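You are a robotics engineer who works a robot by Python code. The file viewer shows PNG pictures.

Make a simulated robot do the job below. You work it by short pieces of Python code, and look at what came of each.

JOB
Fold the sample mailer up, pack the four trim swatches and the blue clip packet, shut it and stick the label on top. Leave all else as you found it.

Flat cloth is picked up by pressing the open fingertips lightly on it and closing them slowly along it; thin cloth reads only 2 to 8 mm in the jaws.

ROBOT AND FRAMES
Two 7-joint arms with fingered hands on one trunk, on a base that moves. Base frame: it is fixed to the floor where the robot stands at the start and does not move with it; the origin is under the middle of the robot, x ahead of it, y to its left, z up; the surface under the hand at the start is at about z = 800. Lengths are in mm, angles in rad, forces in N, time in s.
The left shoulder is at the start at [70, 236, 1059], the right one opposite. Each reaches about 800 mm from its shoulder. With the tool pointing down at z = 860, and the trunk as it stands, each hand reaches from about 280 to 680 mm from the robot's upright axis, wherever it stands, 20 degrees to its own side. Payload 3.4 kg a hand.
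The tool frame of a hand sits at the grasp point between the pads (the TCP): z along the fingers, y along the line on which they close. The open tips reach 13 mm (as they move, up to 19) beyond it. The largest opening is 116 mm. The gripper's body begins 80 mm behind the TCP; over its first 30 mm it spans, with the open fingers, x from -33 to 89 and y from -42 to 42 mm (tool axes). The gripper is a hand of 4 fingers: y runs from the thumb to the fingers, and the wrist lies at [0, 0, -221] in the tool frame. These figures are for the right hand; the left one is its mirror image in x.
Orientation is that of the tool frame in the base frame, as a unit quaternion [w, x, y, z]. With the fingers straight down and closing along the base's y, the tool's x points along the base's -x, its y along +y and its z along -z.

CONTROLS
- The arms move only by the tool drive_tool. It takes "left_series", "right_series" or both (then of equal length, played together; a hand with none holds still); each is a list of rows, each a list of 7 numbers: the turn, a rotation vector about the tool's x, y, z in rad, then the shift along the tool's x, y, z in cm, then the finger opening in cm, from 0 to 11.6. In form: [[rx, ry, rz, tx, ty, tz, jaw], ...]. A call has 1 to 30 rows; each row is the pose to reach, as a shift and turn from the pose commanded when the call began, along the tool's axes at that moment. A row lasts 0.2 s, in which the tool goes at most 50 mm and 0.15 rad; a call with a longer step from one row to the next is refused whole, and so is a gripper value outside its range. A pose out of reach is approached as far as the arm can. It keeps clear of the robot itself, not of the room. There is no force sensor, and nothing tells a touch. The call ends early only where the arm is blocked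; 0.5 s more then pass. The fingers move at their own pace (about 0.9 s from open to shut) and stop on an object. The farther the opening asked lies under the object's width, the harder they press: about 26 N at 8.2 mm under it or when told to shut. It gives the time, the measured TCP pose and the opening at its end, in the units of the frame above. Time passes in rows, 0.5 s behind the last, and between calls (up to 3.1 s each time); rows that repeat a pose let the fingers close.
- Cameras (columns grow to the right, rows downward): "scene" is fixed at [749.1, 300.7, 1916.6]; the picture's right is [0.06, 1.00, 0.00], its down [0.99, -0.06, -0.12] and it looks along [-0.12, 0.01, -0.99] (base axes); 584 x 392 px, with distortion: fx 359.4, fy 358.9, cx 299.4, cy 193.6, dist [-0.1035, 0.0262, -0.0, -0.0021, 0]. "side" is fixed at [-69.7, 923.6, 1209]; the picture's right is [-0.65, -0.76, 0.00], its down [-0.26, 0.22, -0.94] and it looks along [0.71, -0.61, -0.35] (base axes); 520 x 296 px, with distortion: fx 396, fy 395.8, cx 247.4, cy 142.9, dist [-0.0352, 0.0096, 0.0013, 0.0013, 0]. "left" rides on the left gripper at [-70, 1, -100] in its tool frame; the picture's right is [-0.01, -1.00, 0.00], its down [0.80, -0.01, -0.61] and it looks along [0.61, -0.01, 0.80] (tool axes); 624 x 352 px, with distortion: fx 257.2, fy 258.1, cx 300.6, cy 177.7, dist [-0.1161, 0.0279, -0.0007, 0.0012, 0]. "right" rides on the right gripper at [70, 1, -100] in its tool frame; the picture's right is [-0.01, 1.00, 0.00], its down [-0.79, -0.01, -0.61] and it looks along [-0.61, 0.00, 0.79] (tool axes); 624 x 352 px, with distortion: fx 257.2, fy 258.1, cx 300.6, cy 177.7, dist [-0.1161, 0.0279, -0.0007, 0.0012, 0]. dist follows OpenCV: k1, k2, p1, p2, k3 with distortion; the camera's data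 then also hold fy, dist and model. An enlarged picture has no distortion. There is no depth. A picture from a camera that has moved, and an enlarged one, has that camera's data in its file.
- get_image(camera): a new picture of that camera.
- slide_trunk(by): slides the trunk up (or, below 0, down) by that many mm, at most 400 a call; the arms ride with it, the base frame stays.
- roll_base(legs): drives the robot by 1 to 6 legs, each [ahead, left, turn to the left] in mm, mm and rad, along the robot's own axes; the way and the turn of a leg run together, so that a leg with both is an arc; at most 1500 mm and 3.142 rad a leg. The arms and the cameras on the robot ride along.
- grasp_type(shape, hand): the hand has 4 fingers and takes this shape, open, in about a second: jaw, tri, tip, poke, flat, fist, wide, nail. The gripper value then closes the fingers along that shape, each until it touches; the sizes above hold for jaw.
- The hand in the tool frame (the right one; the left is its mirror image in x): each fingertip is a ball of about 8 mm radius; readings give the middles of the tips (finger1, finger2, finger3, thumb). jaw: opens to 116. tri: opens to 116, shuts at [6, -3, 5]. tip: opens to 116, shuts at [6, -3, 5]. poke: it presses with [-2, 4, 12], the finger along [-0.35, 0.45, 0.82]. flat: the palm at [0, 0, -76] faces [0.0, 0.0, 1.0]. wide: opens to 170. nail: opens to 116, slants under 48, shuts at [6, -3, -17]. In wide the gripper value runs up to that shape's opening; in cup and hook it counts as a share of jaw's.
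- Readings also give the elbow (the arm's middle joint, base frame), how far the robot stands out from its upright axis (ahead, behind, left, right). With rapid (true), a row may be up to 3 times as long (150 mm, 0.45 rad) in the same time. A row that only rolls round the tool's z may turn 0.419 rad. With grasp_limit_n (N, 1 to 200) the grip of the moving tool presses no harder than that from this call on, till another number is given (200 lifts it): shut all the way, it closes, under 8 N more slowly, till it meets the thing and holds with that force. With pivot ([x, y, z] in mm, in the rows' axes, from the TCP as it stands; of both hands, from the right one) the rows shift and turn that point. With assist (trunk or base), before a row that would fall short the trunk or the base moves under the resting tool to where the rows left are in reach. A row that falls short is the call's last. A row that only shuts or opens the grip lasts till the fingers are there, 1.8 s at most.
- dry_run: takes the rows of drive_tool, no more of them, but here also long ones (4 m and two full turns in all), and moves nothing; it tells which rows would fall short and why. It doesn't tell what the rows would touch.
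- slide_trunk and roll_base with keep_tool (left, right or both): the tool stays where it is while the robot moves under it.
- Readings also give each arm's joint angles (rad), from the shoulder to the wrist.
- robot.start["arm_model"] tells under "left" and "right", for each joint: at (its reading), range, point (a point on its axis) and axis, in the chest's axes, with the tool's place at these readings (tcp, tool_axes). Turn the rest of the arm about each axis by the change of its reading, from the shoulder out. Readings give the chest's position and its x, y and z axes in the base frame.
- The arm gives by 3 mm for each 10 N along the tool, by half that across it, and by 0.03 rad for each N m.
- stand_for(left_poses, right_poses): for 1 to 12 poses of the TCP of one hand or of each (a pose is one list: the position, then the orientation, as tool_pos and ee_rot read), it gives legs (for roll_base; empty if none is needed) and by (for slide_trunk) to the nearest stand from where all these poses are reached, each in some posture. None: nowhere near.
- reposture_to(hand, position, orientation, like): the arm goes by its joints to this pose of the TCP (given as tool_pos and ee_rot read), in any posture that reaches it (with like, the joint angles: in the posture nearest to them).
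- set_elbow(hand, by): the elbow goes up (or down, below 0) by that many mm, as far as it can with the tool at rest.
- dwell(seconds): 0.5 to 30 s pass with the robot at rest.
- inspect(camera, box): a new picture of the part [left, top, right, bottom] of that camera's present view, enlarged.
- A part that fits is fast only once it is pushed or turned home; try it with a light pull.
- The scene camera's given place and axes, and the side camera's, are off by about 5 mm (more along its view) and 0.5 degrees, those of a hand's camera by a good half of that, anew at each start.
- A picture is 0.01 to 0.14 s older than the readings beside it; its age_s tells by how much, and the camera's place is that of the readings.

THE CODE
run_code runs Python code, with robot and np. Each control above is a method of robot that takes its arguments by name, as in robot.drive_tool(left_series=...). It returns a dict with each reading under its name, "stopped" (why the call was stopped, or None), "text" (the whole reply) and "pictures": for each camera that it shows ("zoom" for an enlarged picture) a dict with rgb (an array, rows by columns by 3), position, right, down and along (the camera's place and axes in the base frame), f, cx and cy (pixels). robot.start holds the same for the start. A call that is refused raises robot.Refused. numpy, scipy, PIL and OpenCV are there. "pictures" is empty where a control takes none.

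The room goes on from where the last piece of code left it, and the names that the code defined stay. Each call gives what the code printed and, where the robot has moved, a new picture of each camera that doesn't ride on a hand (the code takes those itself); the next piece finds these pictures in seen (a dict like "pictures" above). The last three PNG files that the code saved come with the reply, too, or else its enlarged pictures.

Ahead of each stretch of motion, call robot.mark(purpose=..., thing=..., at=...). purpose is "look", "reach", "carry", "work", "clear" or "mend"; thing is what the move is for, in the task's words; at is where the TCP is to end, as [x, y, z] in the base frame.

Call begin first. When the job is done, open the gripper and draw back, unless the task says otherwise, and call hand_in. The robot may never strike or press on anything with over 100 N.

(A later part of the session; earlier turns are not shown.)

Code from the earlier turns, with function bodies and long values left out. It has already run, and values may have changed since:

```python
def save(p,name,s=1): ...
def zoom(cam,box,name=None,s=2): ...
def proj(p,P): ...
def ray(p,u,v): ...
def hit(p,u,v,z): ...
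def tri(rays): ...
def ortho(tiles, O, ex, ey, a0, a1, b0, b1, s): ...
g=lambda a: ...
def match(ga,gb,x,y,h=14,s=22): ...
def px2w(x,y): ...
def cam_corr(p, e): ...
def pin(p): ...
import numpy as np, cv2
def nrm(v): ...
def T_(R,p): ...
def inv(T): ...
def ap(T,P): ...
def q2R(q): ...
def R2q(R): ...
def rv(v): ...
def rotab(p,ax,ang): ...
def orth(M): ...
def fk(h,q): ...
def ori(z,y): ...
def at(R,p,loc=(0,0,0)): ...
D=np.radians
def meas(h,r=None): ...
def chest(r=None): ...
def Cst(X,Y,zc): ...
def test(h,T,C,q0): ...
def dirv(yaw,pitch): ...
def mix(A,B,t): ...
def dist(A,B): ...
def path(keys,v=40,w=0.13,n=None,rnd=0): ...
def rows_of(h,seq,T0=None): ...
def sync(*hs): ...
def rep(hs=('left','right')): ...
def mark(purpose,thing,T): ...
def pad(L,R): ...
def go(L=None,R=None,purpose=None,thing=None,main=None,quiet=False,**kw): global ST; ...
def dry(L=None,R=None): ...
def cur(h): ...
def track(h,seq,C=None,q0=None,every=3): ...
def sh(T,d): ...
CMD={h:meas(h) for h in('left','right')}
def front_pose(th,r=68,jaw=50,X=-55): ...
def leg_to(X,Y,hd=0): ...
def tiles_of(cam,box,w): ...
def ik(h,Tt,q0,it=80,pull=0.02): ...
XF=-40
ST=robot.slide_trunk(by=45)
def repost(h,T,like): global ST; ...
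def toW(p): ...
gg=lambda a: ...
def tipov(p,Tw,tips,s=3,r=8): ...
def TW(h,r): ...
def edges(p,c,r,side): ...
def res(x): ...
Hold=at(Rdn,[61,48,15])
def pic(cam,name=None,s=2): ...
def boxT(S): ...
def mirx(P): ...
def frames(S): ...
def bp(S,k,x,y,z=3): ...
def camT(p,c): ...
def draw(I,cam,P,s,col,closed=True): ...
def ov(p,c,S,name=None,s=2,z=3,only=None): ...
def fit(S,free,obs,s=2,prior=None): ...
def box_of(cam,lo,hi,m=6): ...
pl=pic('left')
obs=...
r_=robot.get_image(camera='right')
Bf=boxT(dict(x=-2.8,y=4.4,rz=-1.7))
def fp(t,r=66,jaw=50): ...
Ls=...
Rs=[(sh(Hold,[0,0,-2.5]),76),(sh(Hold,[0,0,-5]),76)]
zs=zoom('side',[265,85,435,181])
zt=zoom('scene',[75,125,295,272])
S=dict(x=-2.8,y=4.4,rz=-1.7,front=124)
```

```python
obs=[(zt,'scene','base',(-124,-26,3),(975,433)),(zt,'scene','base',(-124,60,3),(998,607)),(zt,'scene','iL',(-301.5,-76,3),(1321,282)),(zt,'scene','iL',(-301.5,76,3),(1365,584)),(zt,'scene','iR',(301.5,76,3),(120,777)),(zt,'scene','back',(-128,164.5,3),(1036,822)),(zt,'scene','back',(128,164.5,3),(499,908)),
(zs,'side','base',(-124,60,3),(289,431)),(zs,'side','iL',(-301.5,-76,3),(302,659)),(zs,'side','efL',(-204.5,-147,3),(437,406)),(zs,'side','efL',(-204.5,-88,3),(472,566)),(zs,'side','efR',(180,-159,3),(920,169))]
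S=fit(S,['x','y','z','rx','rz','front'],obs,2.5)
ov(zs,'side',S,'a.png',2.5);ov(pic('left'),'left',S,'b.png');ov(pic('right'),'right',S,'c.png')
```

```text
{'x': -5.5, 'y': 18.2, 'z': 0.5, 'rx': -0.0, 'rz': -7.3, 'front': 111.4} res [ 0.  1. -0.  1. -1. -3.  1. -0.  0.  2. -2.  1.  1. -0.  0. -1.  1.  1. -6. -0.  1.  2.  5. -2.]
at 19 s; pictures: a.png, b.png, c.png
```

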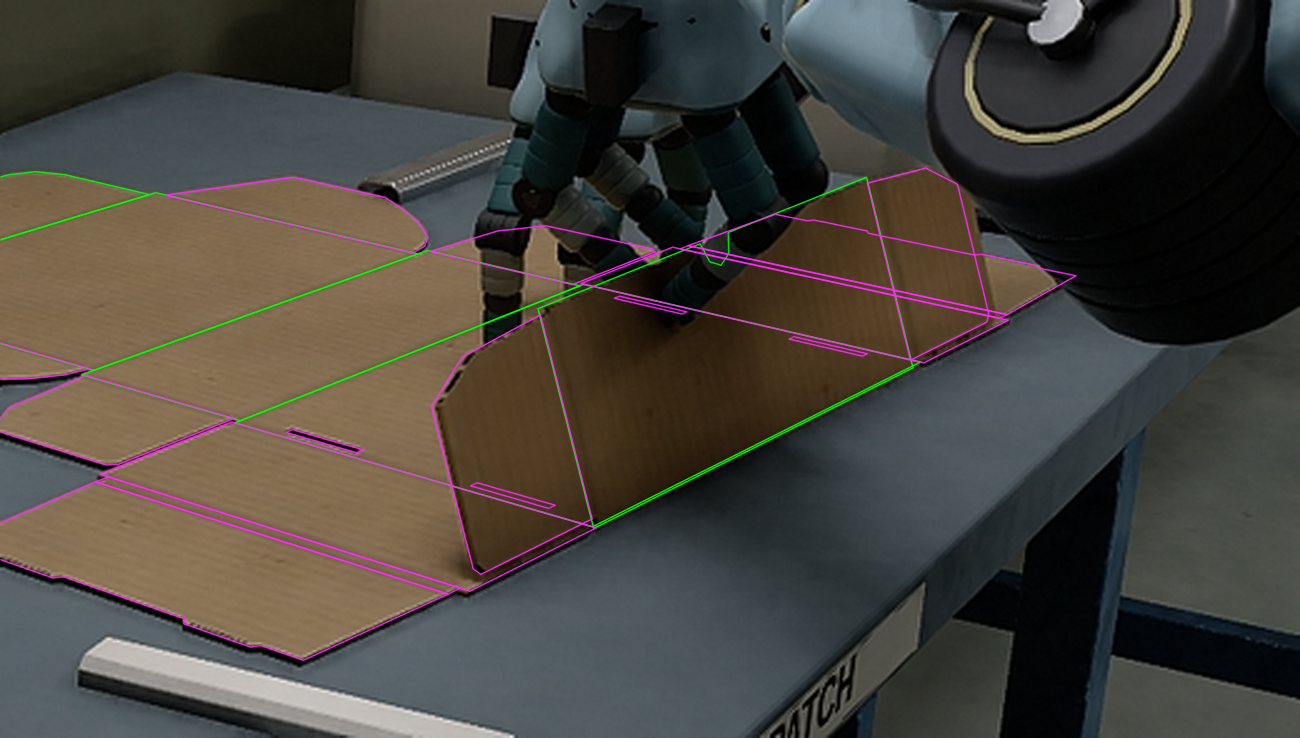

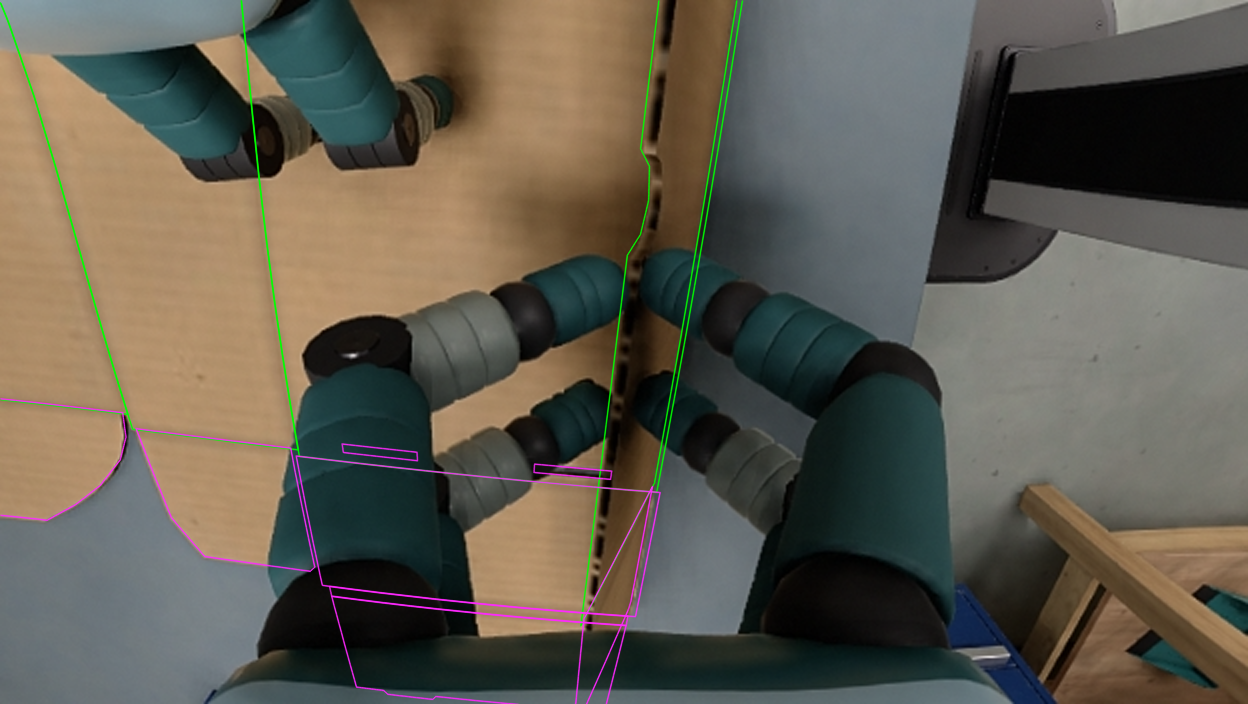

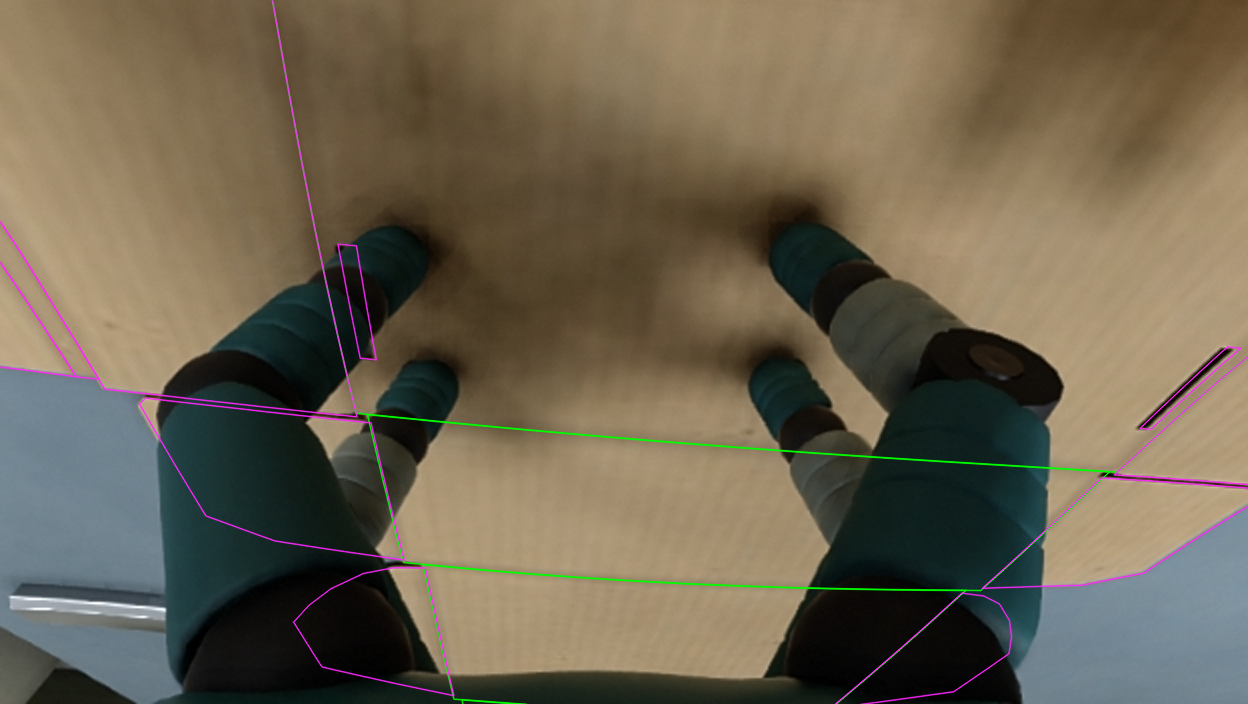

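```python
T=sh(CMD['left'],[-3,-20,-2])
go(L=path([cur('left'),(T,72)],n=3),purpose='clear',thing='sample mailer front wall')
zs=zoom('side',[265,85,435,181]);pl=pic('left')
S['front']=85
ov(zs,'side',S,'a.png',2.5);ov(pl,'left',S,'b.png')
```

```text
t 20.4 rows 3
left at [-48.3 -45.2  70.2] off [ 0.4 -1.4  1.2] 0.004 gap 70.8 q [ 0.7   0.32 -0.75  1.63  0.89 -1.74  0.81] tips [[-19, 34, 5], [19, 34, 5], [18, -41, 5], [-19, -48, 5]]
right at [62.  48.1 14.7] off [1.  0.1 4.7] 0.004 gap 75.7 q [ 1.32  0.08 -1.69  0.8  -1.66  1.3   2.31] tips [[19, 46, 5], [-19, 46, 5], [-19, -46, 5], [19, -46, 5]]
at 21 s; pictures: scene, side, a.png, b.png
```

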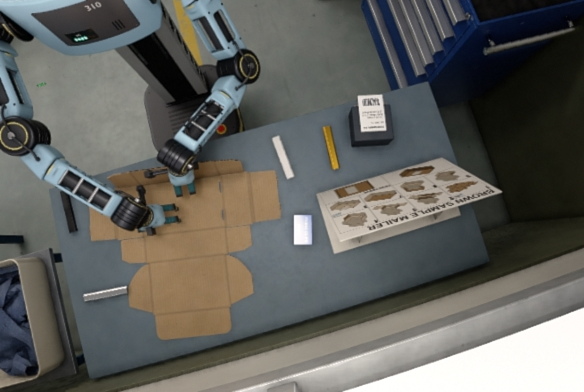

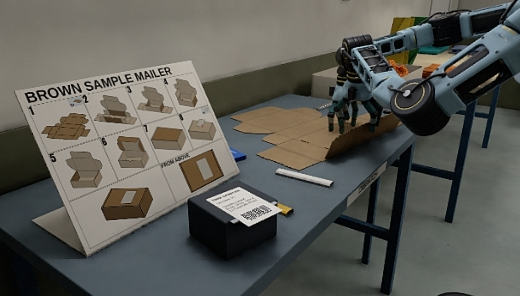

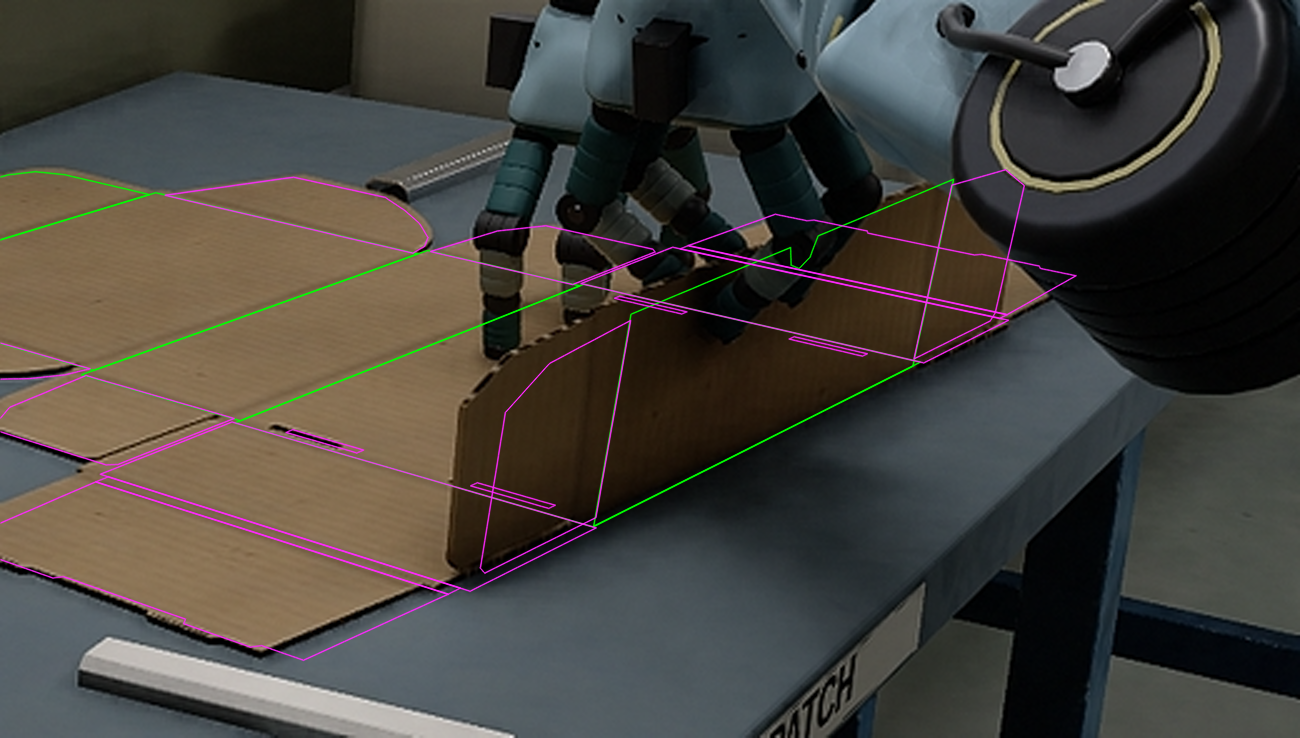

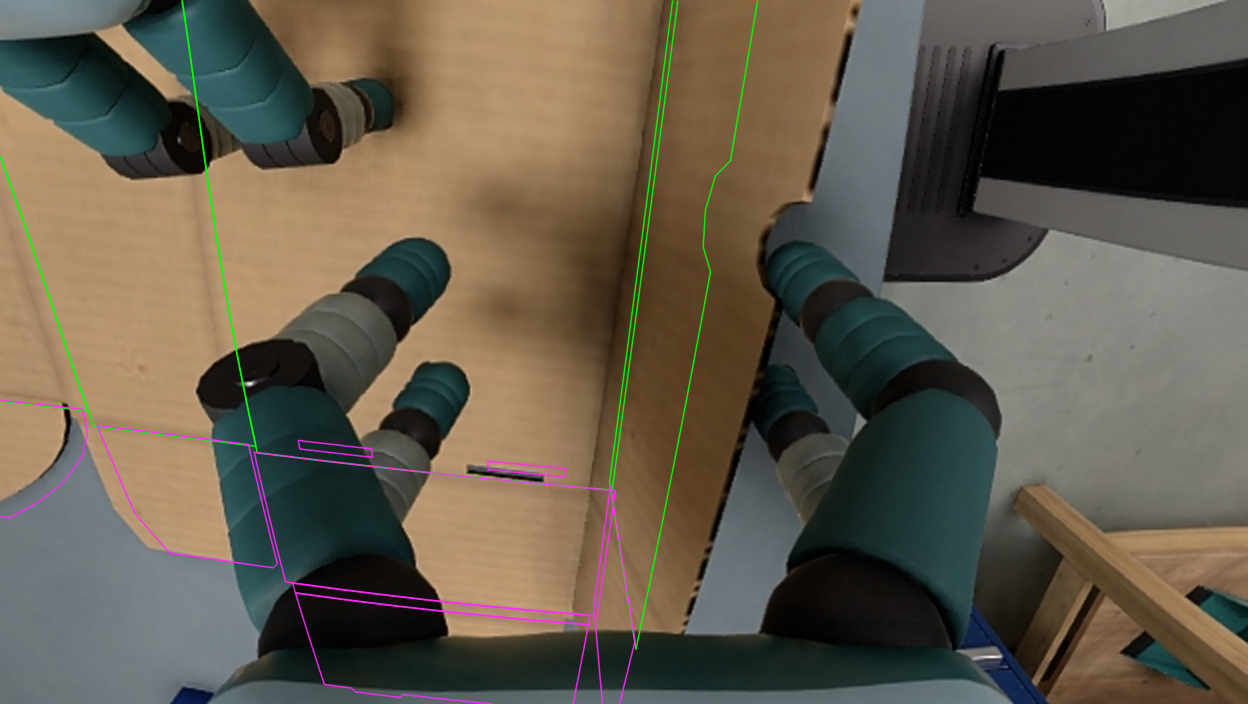

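```python
zt=zoom('scene',[75,125,295,272])
obs=[(pl,'left','base',(-124,-26,3),(468,469)),(pl,'left','front',(11,-165,3),(808,202)),(pl,'left','front',(-11,-165,3),(778,302)),(pl,'left','ebL',(-204.5,147,3),(149,546)),
(zs,'side','base',(-124,60,3),(271,427)),(zs,'side','iL',(-301.5,-76,3),(261,650)),(zs,'side','efL',(-204.5,-147,3),(459,405)),(zs,'side','dR',(193.5,291,3),(295,176))]
S=fit(S,['x','y','rz','front'],obs[4:],2.5)
S=fit(S,['x','y','rz','front'],obs[:4],2)
ov(zs,'side',S,'a.png',2.5);ov(zt,'scene',S,'b.png',2.5)
def tipsT(h): return ap(meas(h),ST[h+'_fingertips'])
print(ap(inv(frames(S)['front']),tipsT('left')))
z=zoom('left',[330,90,460,250],'c.png',2)
```

```text
{'x': -7.2, 'y': 24.7, 'rz': -8.7, 'front': 88.7} res [-2. -1.  1.  2.  0. -1.  1. -1.]
{'x': -7.4, 'y': 22.8, 'rz': -9.2, 'front': 69.0} res [ 0. -0. -2.  0.  2.  0. -0.  0.]
[[ -14.5172329  -129.2951831    66.82126486]
 [ -50.69596325 -122.89672823   59.30001193]
 [ -40.63822851 -148.71277772  -10.5060305 ]
 [  -3.25731197 -158.01529956   -9.264996  ]]
at 21 s; pictures: a.png, b.png, c.png
```

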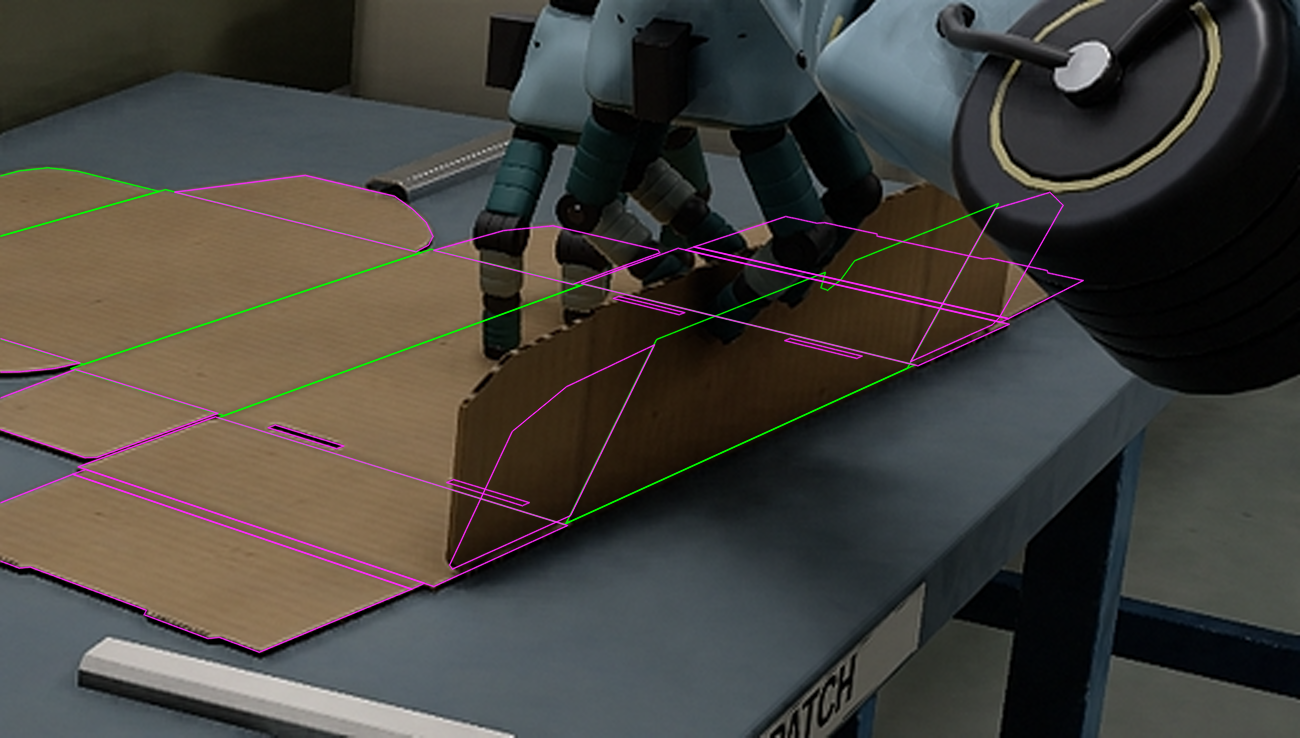

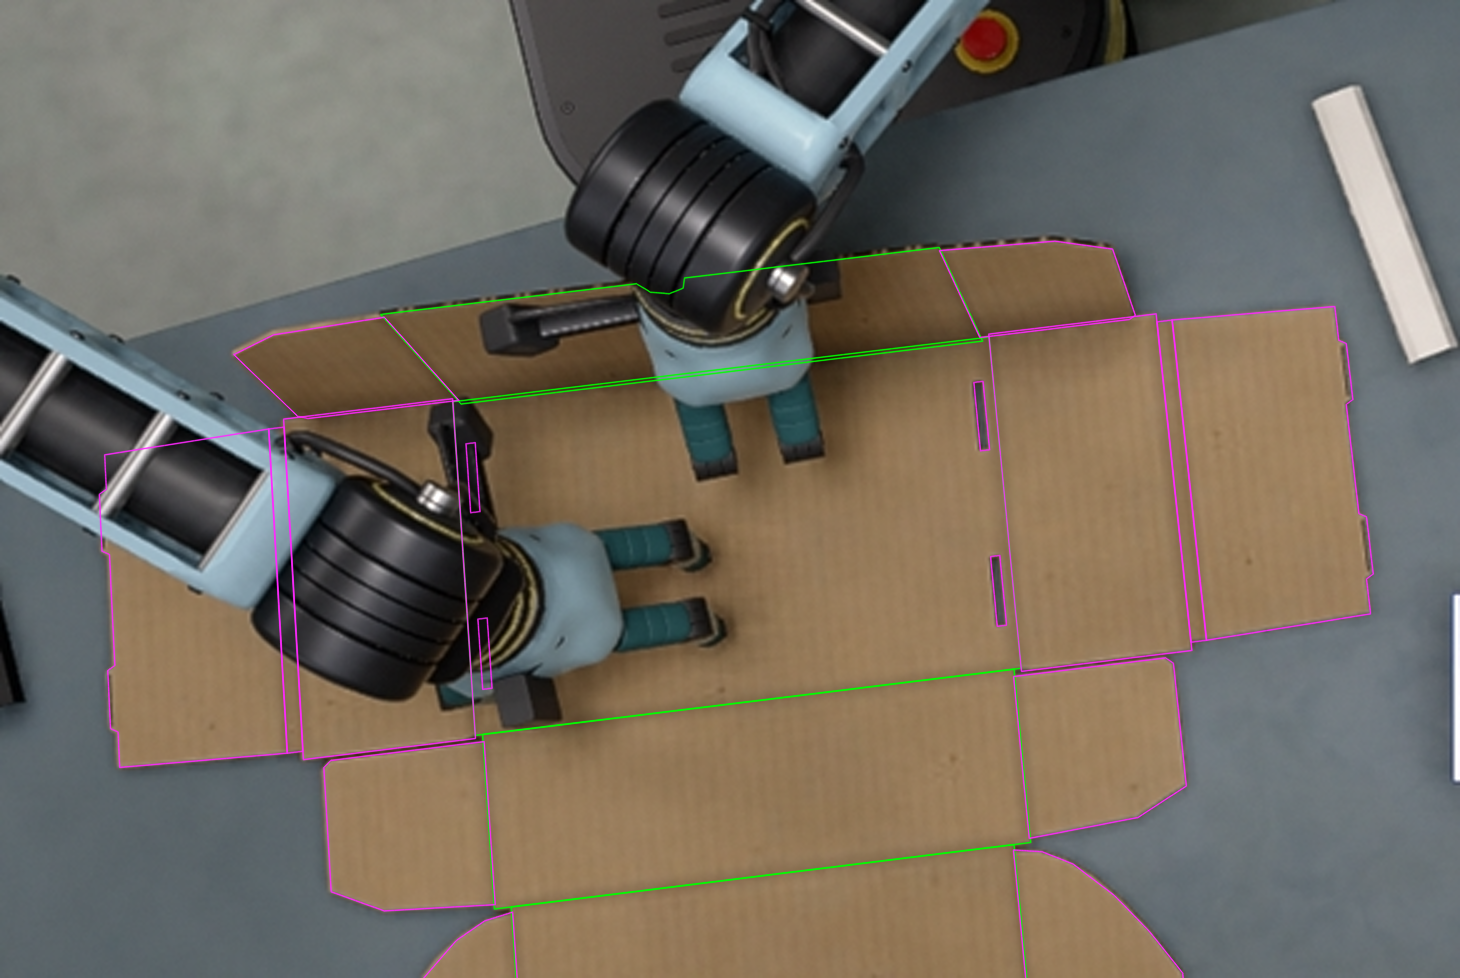

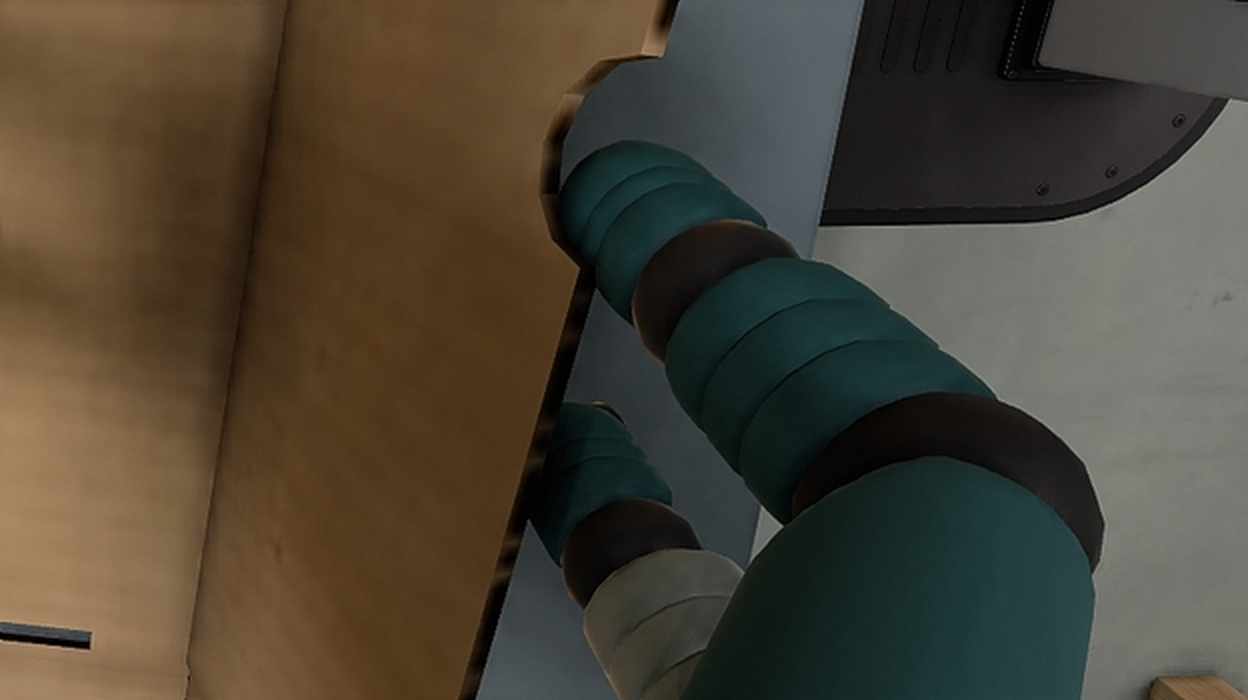

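```python
def fresh(t=0.5):
    global ST
    ST=robot.dwell(seconds=t);print('t',ST['time_s']);rep()
fresh()
pl=pic('left');zs=zoom('side',[265,85,435,181])
print(ap(inv(frames(S)['front']),tipsT('left')))
ov(pl,'left',S,'a.png');ov(zs,'side',S,'b.png',2.5)
```

```text
t 21.9
left at [-47.2 -47.   68.8] off [ 1.5 -3.2 -0.2] 0.004 gap 73.7 q [ 0.7   0.32 -0.75  1.63  0.89 -1.74  0.81] tips [[-19, 44, 5], [19, 45, 5], [19, -45, 4], [-18, -45, 5]]
right at [60.  48.3 14.4] off [-1.   0.3  4.4] 0.003 gap 76.1 q [ 1.32  0.07 -1.69  0.79 -1.66  1.3   2.31] tips [[19, 46, 5], [-19, 46, 5], [-19, -46, 5], [18, -45, 5]]
[[ -14.01265983 -125.07861497   74.60733457]
 [ -50.69705816 -117.35804782   67.69953012]
 [ -39.38895338 -150.089468    -15.59555317]
 [  -3.76365087 -156.28782798   -8.22818219]]
at 22 s; pictures: scene, side, a.png, b.png
```

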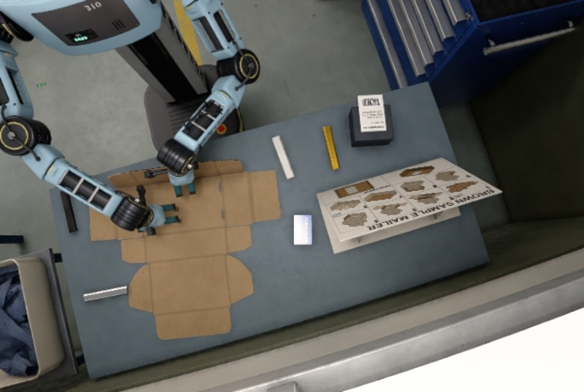

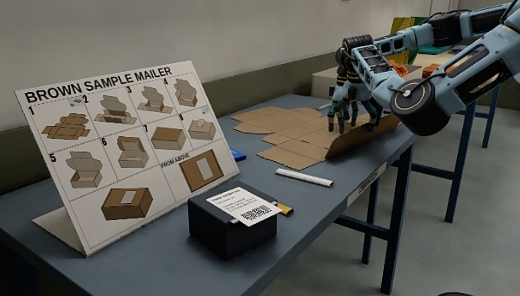

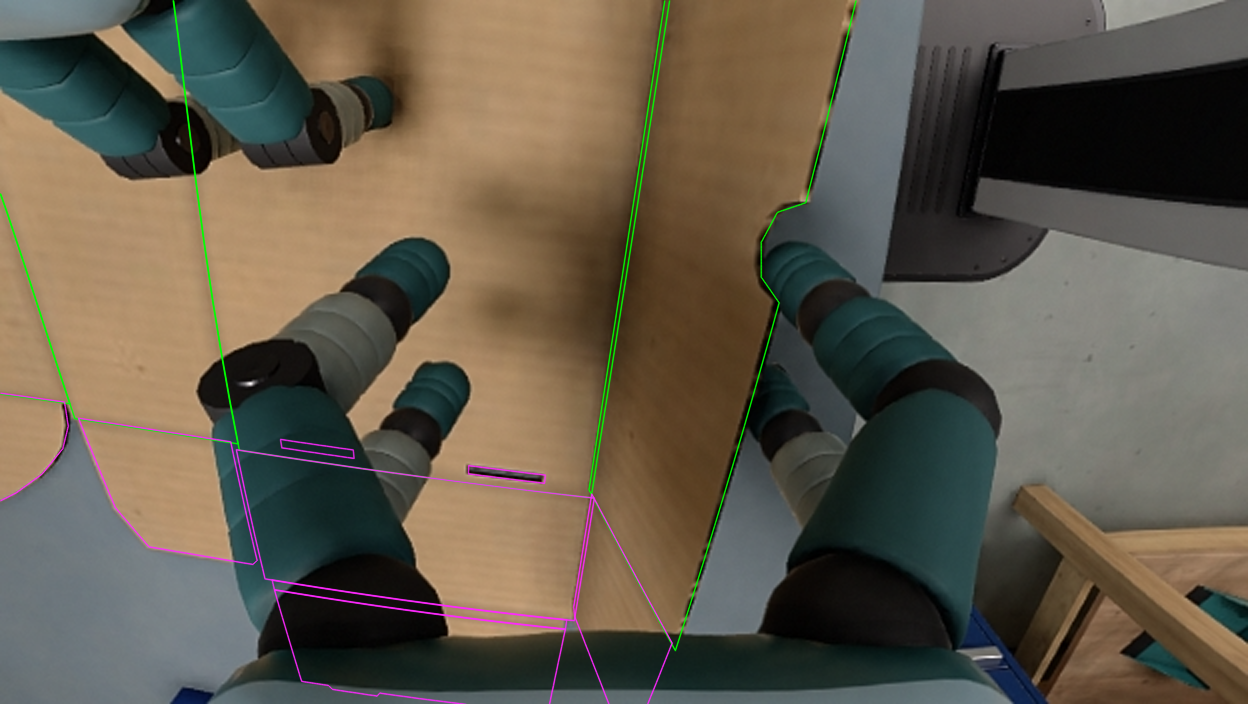

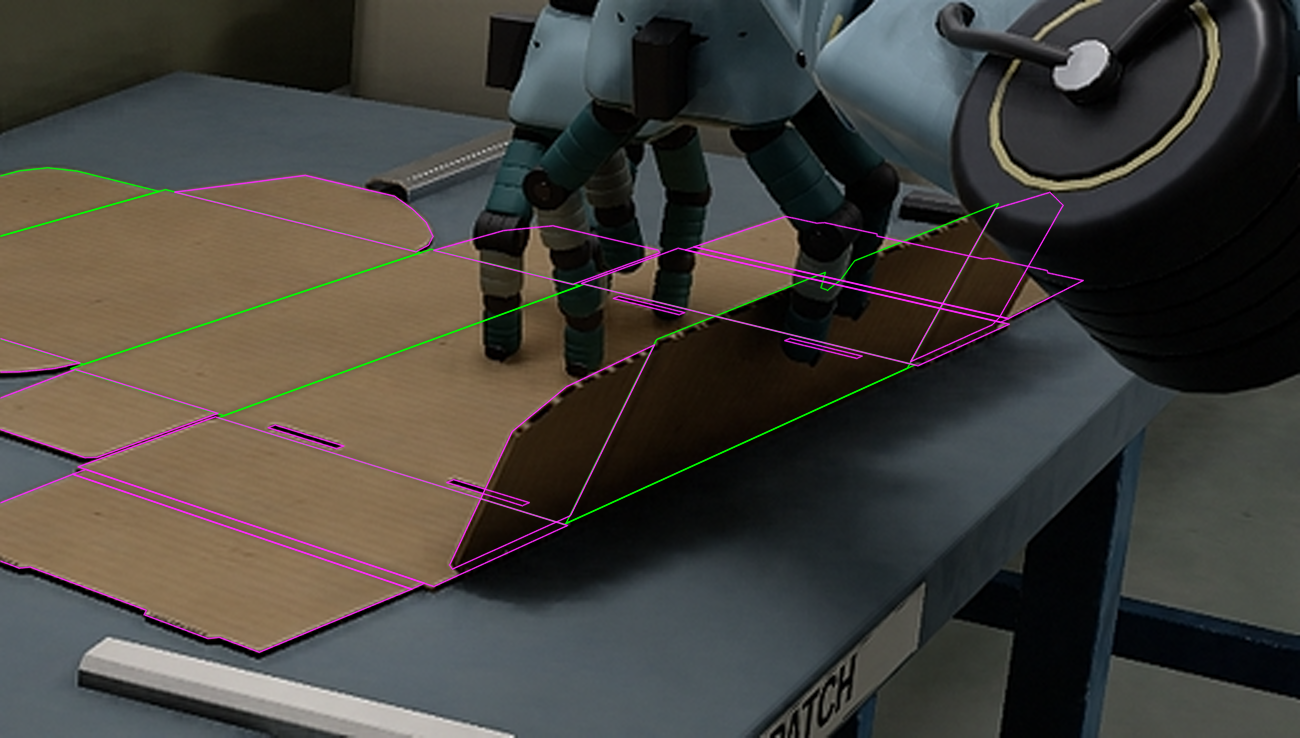

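```python
Bf=boxT(dict(x=S['x'],y=S['y'],rz=S['rz']))
Rv=ori([.15,0,-1],[0,1,0])
def fp(t,r,X=-58,jaw=72):
    a=D(t);e=np.array([0,-np.cos(a),np.sin(a)]);n=np.array([0,np.sin(a),np.cos(a)])
    T=at(Rv,np.array([X,-81.5,1.5])+r*e-9*n,[0,-(jaw/2+8),5]);return (Bf@T,jaw)
ts=[68,76,86,96,106,116,125,133,138,138];rs=[71,71,69,67,65,63,61,59,58,58]
Ls=[fp(t,r) for t,r in zip(ts,rs)]+[fp(t,r) for t,r in((128,60),(112,62),(95,62))]
Strad=Bf@at(Rv,[-58,-82,62])
Ls+=path([Ls[-1],(Strad,72)],v=18)
Rs=[(sh(Hold,[0,0,-8.5]),76)]
print(dist(CMD['left'],Ls[0][0]));dry(L=Ls,R=Rs)
go(L=Ls,R=Rs,purpose='work',thing='sample mailer front wall')
fresh(1.0)
pl=pic('left');zs=zoom('side',[265,85,435,181]);zt=zoom('scene',[75,125,295,272])
S['front']=90
ov(pl,'left',S,'a.png');ov(zs,'side',S,'b.png',2.5);ov(zt,'scene',S,'c.png',2.5)
```

```text
(np.float64(28.666639628180473), np.float64(0.16234094219582065))
every row is in reach
left fingertips at the last pose, as now bent (base frame): [[584.0, -21.0, 861.0], [582.0, 17.0, 856.0], [492.0, 11.0, 856.0], [495.0, -25.0, 861.0]]
right fingertips at the last pose, as now bent (base frame): [[634.0, -77.0, 804.0], [671.0, -69.0, 804.0], [692.0, -159.0, 804.0], [655.0, -166.0, 804.0]]
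Traceback (most recent call last):
  File "code35", line 13, in <module>
    go(L=Ls,R=Rs,purpose='work',thing='sample mailer front wall')
    ~~^^^^^^^^^^^^^^^^^^^^^^^^^^^^^^^^^^^^^^^^^^^^^^^^^^^^^^^^^^^
Refused: row 1 steps farther than a row can; nothing moved
at 22 s; pictures: scene, side
```

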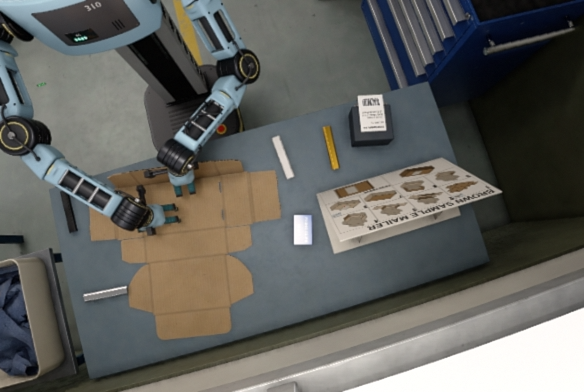

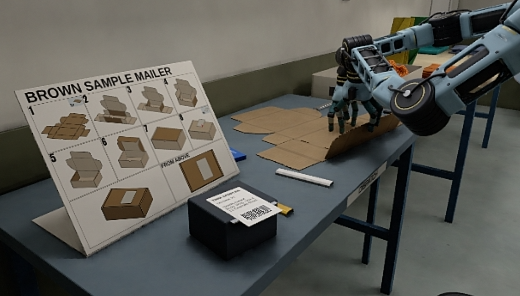

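```python
def dens(start,seq,v=48,w=0.145):
    out=[];p=start
    for s_ in seq:
        d,r=dist(p[0],s_[0]);n=int(max(1,np.ceil(d/v),np.ceil(r/w)))
        out+=[(mix(p[0],s_[0],k/n),p[1]+(s_[1]-p[1])*k/n) for k in range(1,n+1)];p=s_
    return out
Ls=dens(cur('left'),Ls)
go(L=Ls,R=Rs,purpose='work',thing='sample mailer front wall')
fresh(1.0)
pl=pic('left');zs=zoom('side',[265,85,435,181]);zt=zoom('scene',[75,125,295,272])
S['front']=90
ov(pl,'left',S,'a.png');ov(zs,'side',S,'b.png',2.5);ov(zt,'scene',S,'c.png',2.5)
```

```text
t 26.0 rows 17
left at [-77.7 -49.3  62.2] off [ 0.  -0.5  0.2] 0.005 gap 72.2 q [ 0.73  0.38 -0.81  1.64  0.9  -1.78  0.69] tips [[-19, 44, 5], [19, 45, 5], [18, -43, 5], [-19, -44, 5]]
right at [60.6 47.7 13.9] off [-0.4 -0.3  7.4] 0.003 gap 74.2 q [ 1.32  0.07 -1.69  0.78 -1.65  1.3   2.3 ] tips [[19, 46, 4], [-19, 46, 4], [-18, -46, 4], [18, -46, 3]]
t 27.0
left at [-77.7 -49.3  62.3] off [ 0.  -0.5  0.3] 0.003 gap 72.2 q [ 0.73  0.38 -0.81  1.63  0.9  -1.79  0.68] tips [[-19, 44, 5], [19, 45, 5], [19, -44, 4], [-19, -44, 5]]
right at [59.7 47.9 13.3] off [-1.3 -0.1  6.8] 0.004 gap 76.8 q [ 1.32  0.07 -1.69  0.78 -1.65  1.3   2.3 ] tips [[19, 47, 5], [-18, 46, 5], [-18, -46, 4], [20, -46, 4]]
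at 27 s; pictures: scene, side, a.png, b.png, c.png
```

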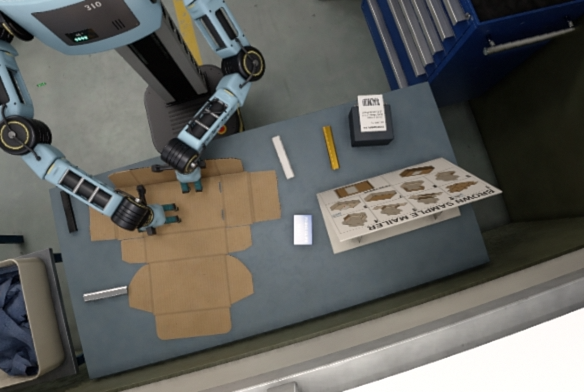

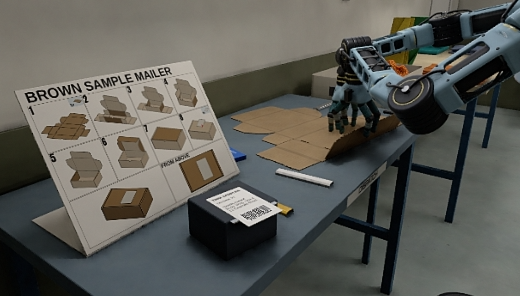

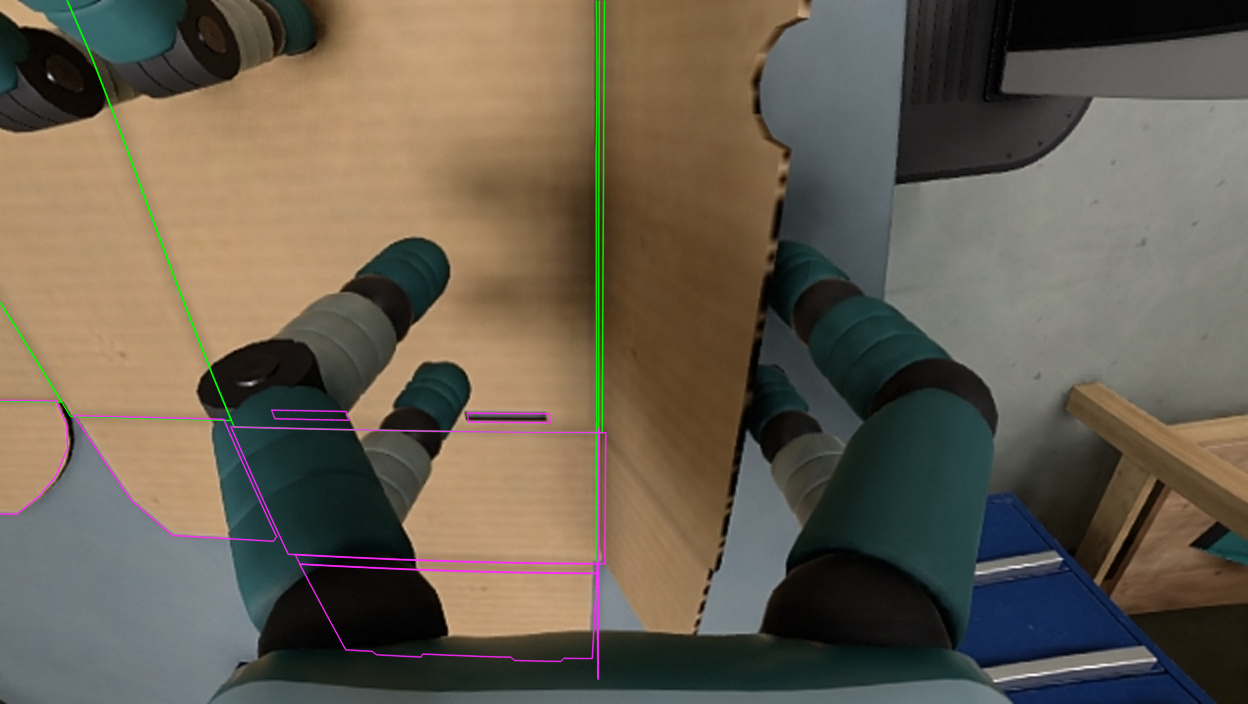

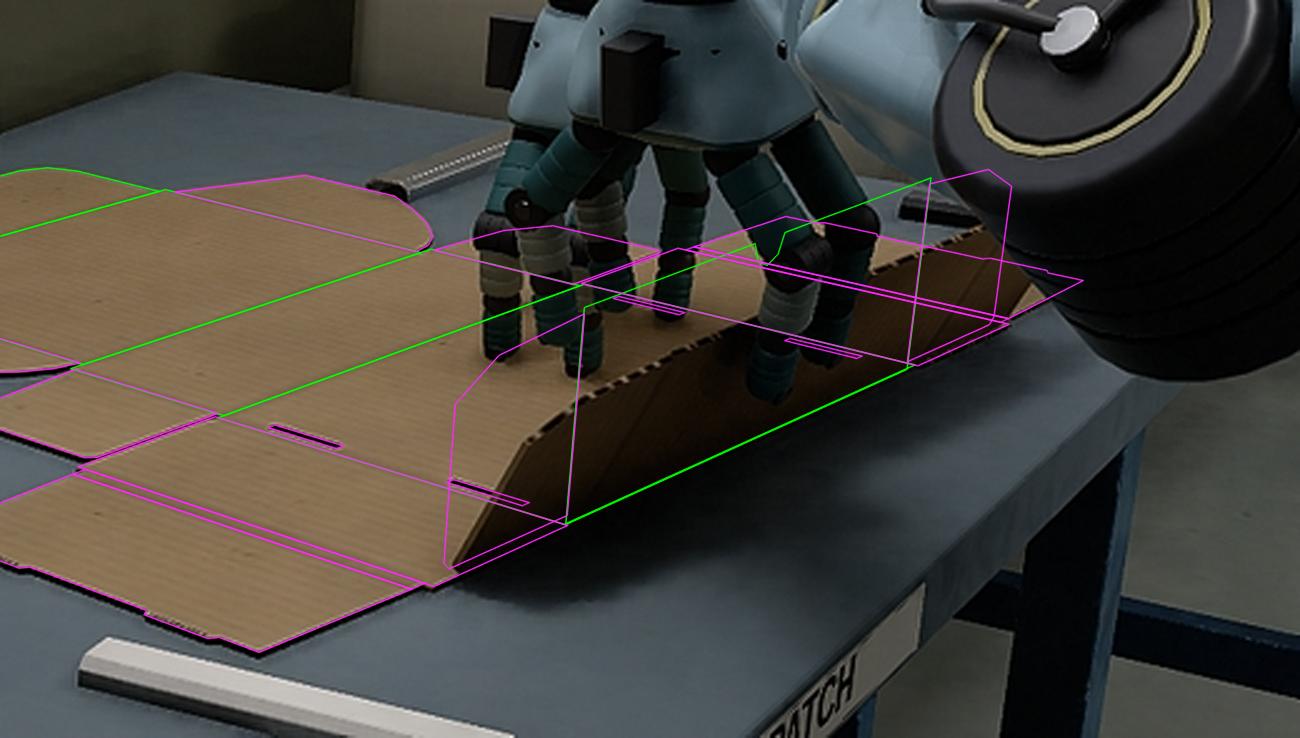

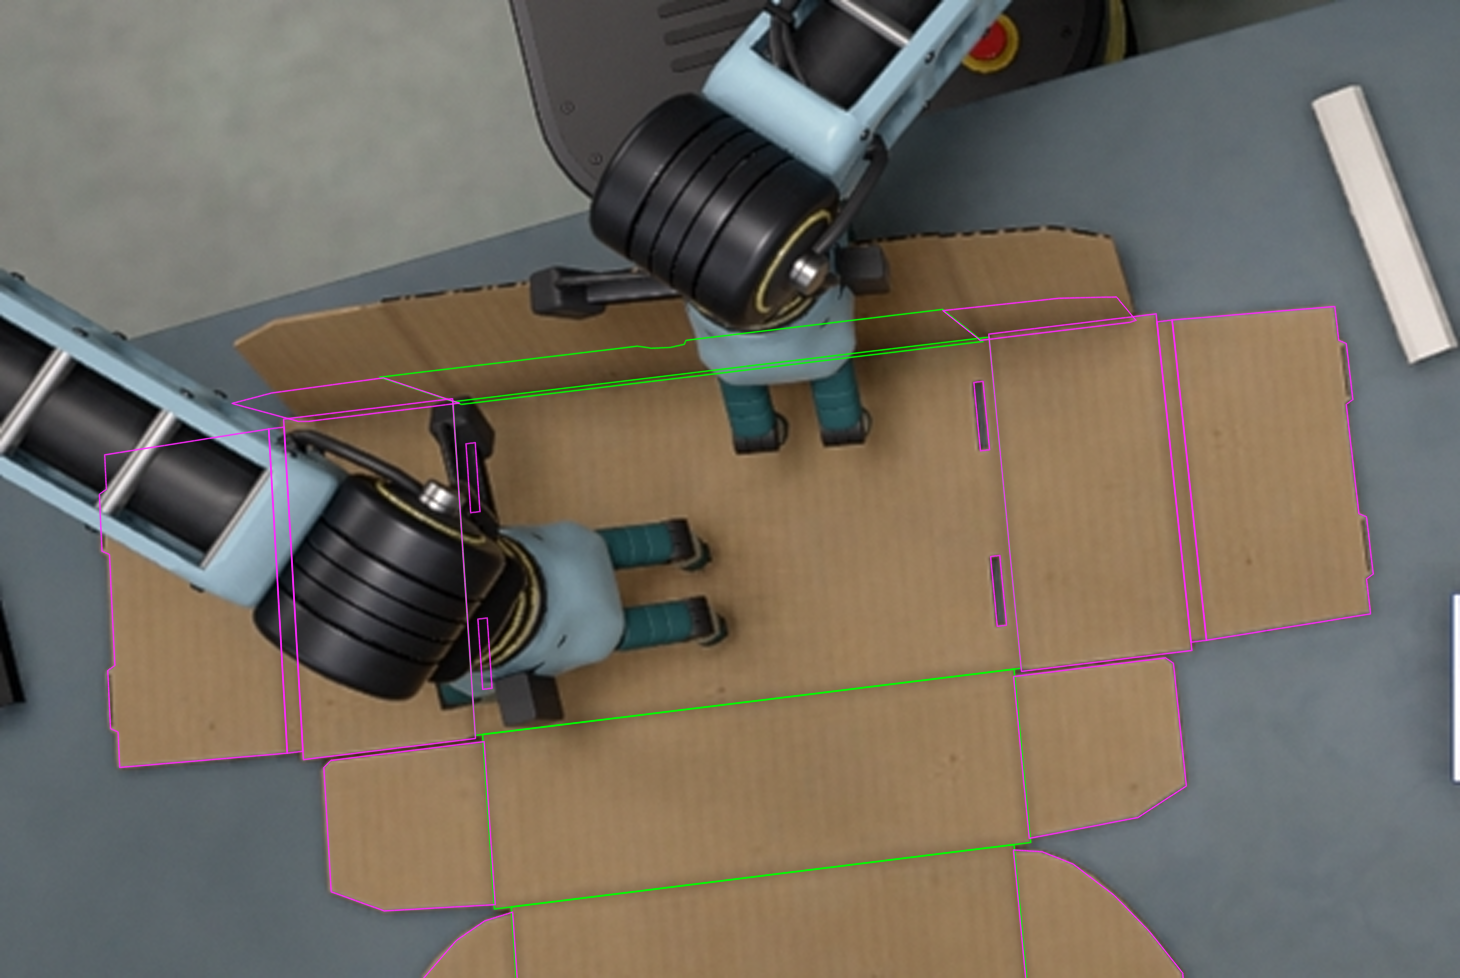

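```python
obs=[(pl,'left','front',(11,-165,3),(798,17)),(pl,'left','front',(-11,-165,3),(781,153)),(pl,'left','front',(-128,-165,3),(712,568))]
S=fit(S,['front'],obs,2)
print(ap(inv(frames(S)['front']),tipsT('left')))
z=zoom('left',[340,90,470,260]);ov(z,'left',S,'a.png',2,z=0,only=['front'])
zoom('side',[345,105,400,140],'b.png',2.5)
z=zoom('scene',[160,160,230,205],'c.png',2)
```

```text
{'front': 66.5} res [ 3. -8.  2. -5. -0. 13.]
[[ -37.86359814 -117.79280246   64.38081259]
 [ -75.47461773 -111.73126692   63.06210375]
 [ -75.9424087  -147.95891335  -18.34409261]
 [ -38.2664783  -152.65083146  -16.63816977]]
at 27 s; pictures: a.png, b.png, c.png
```

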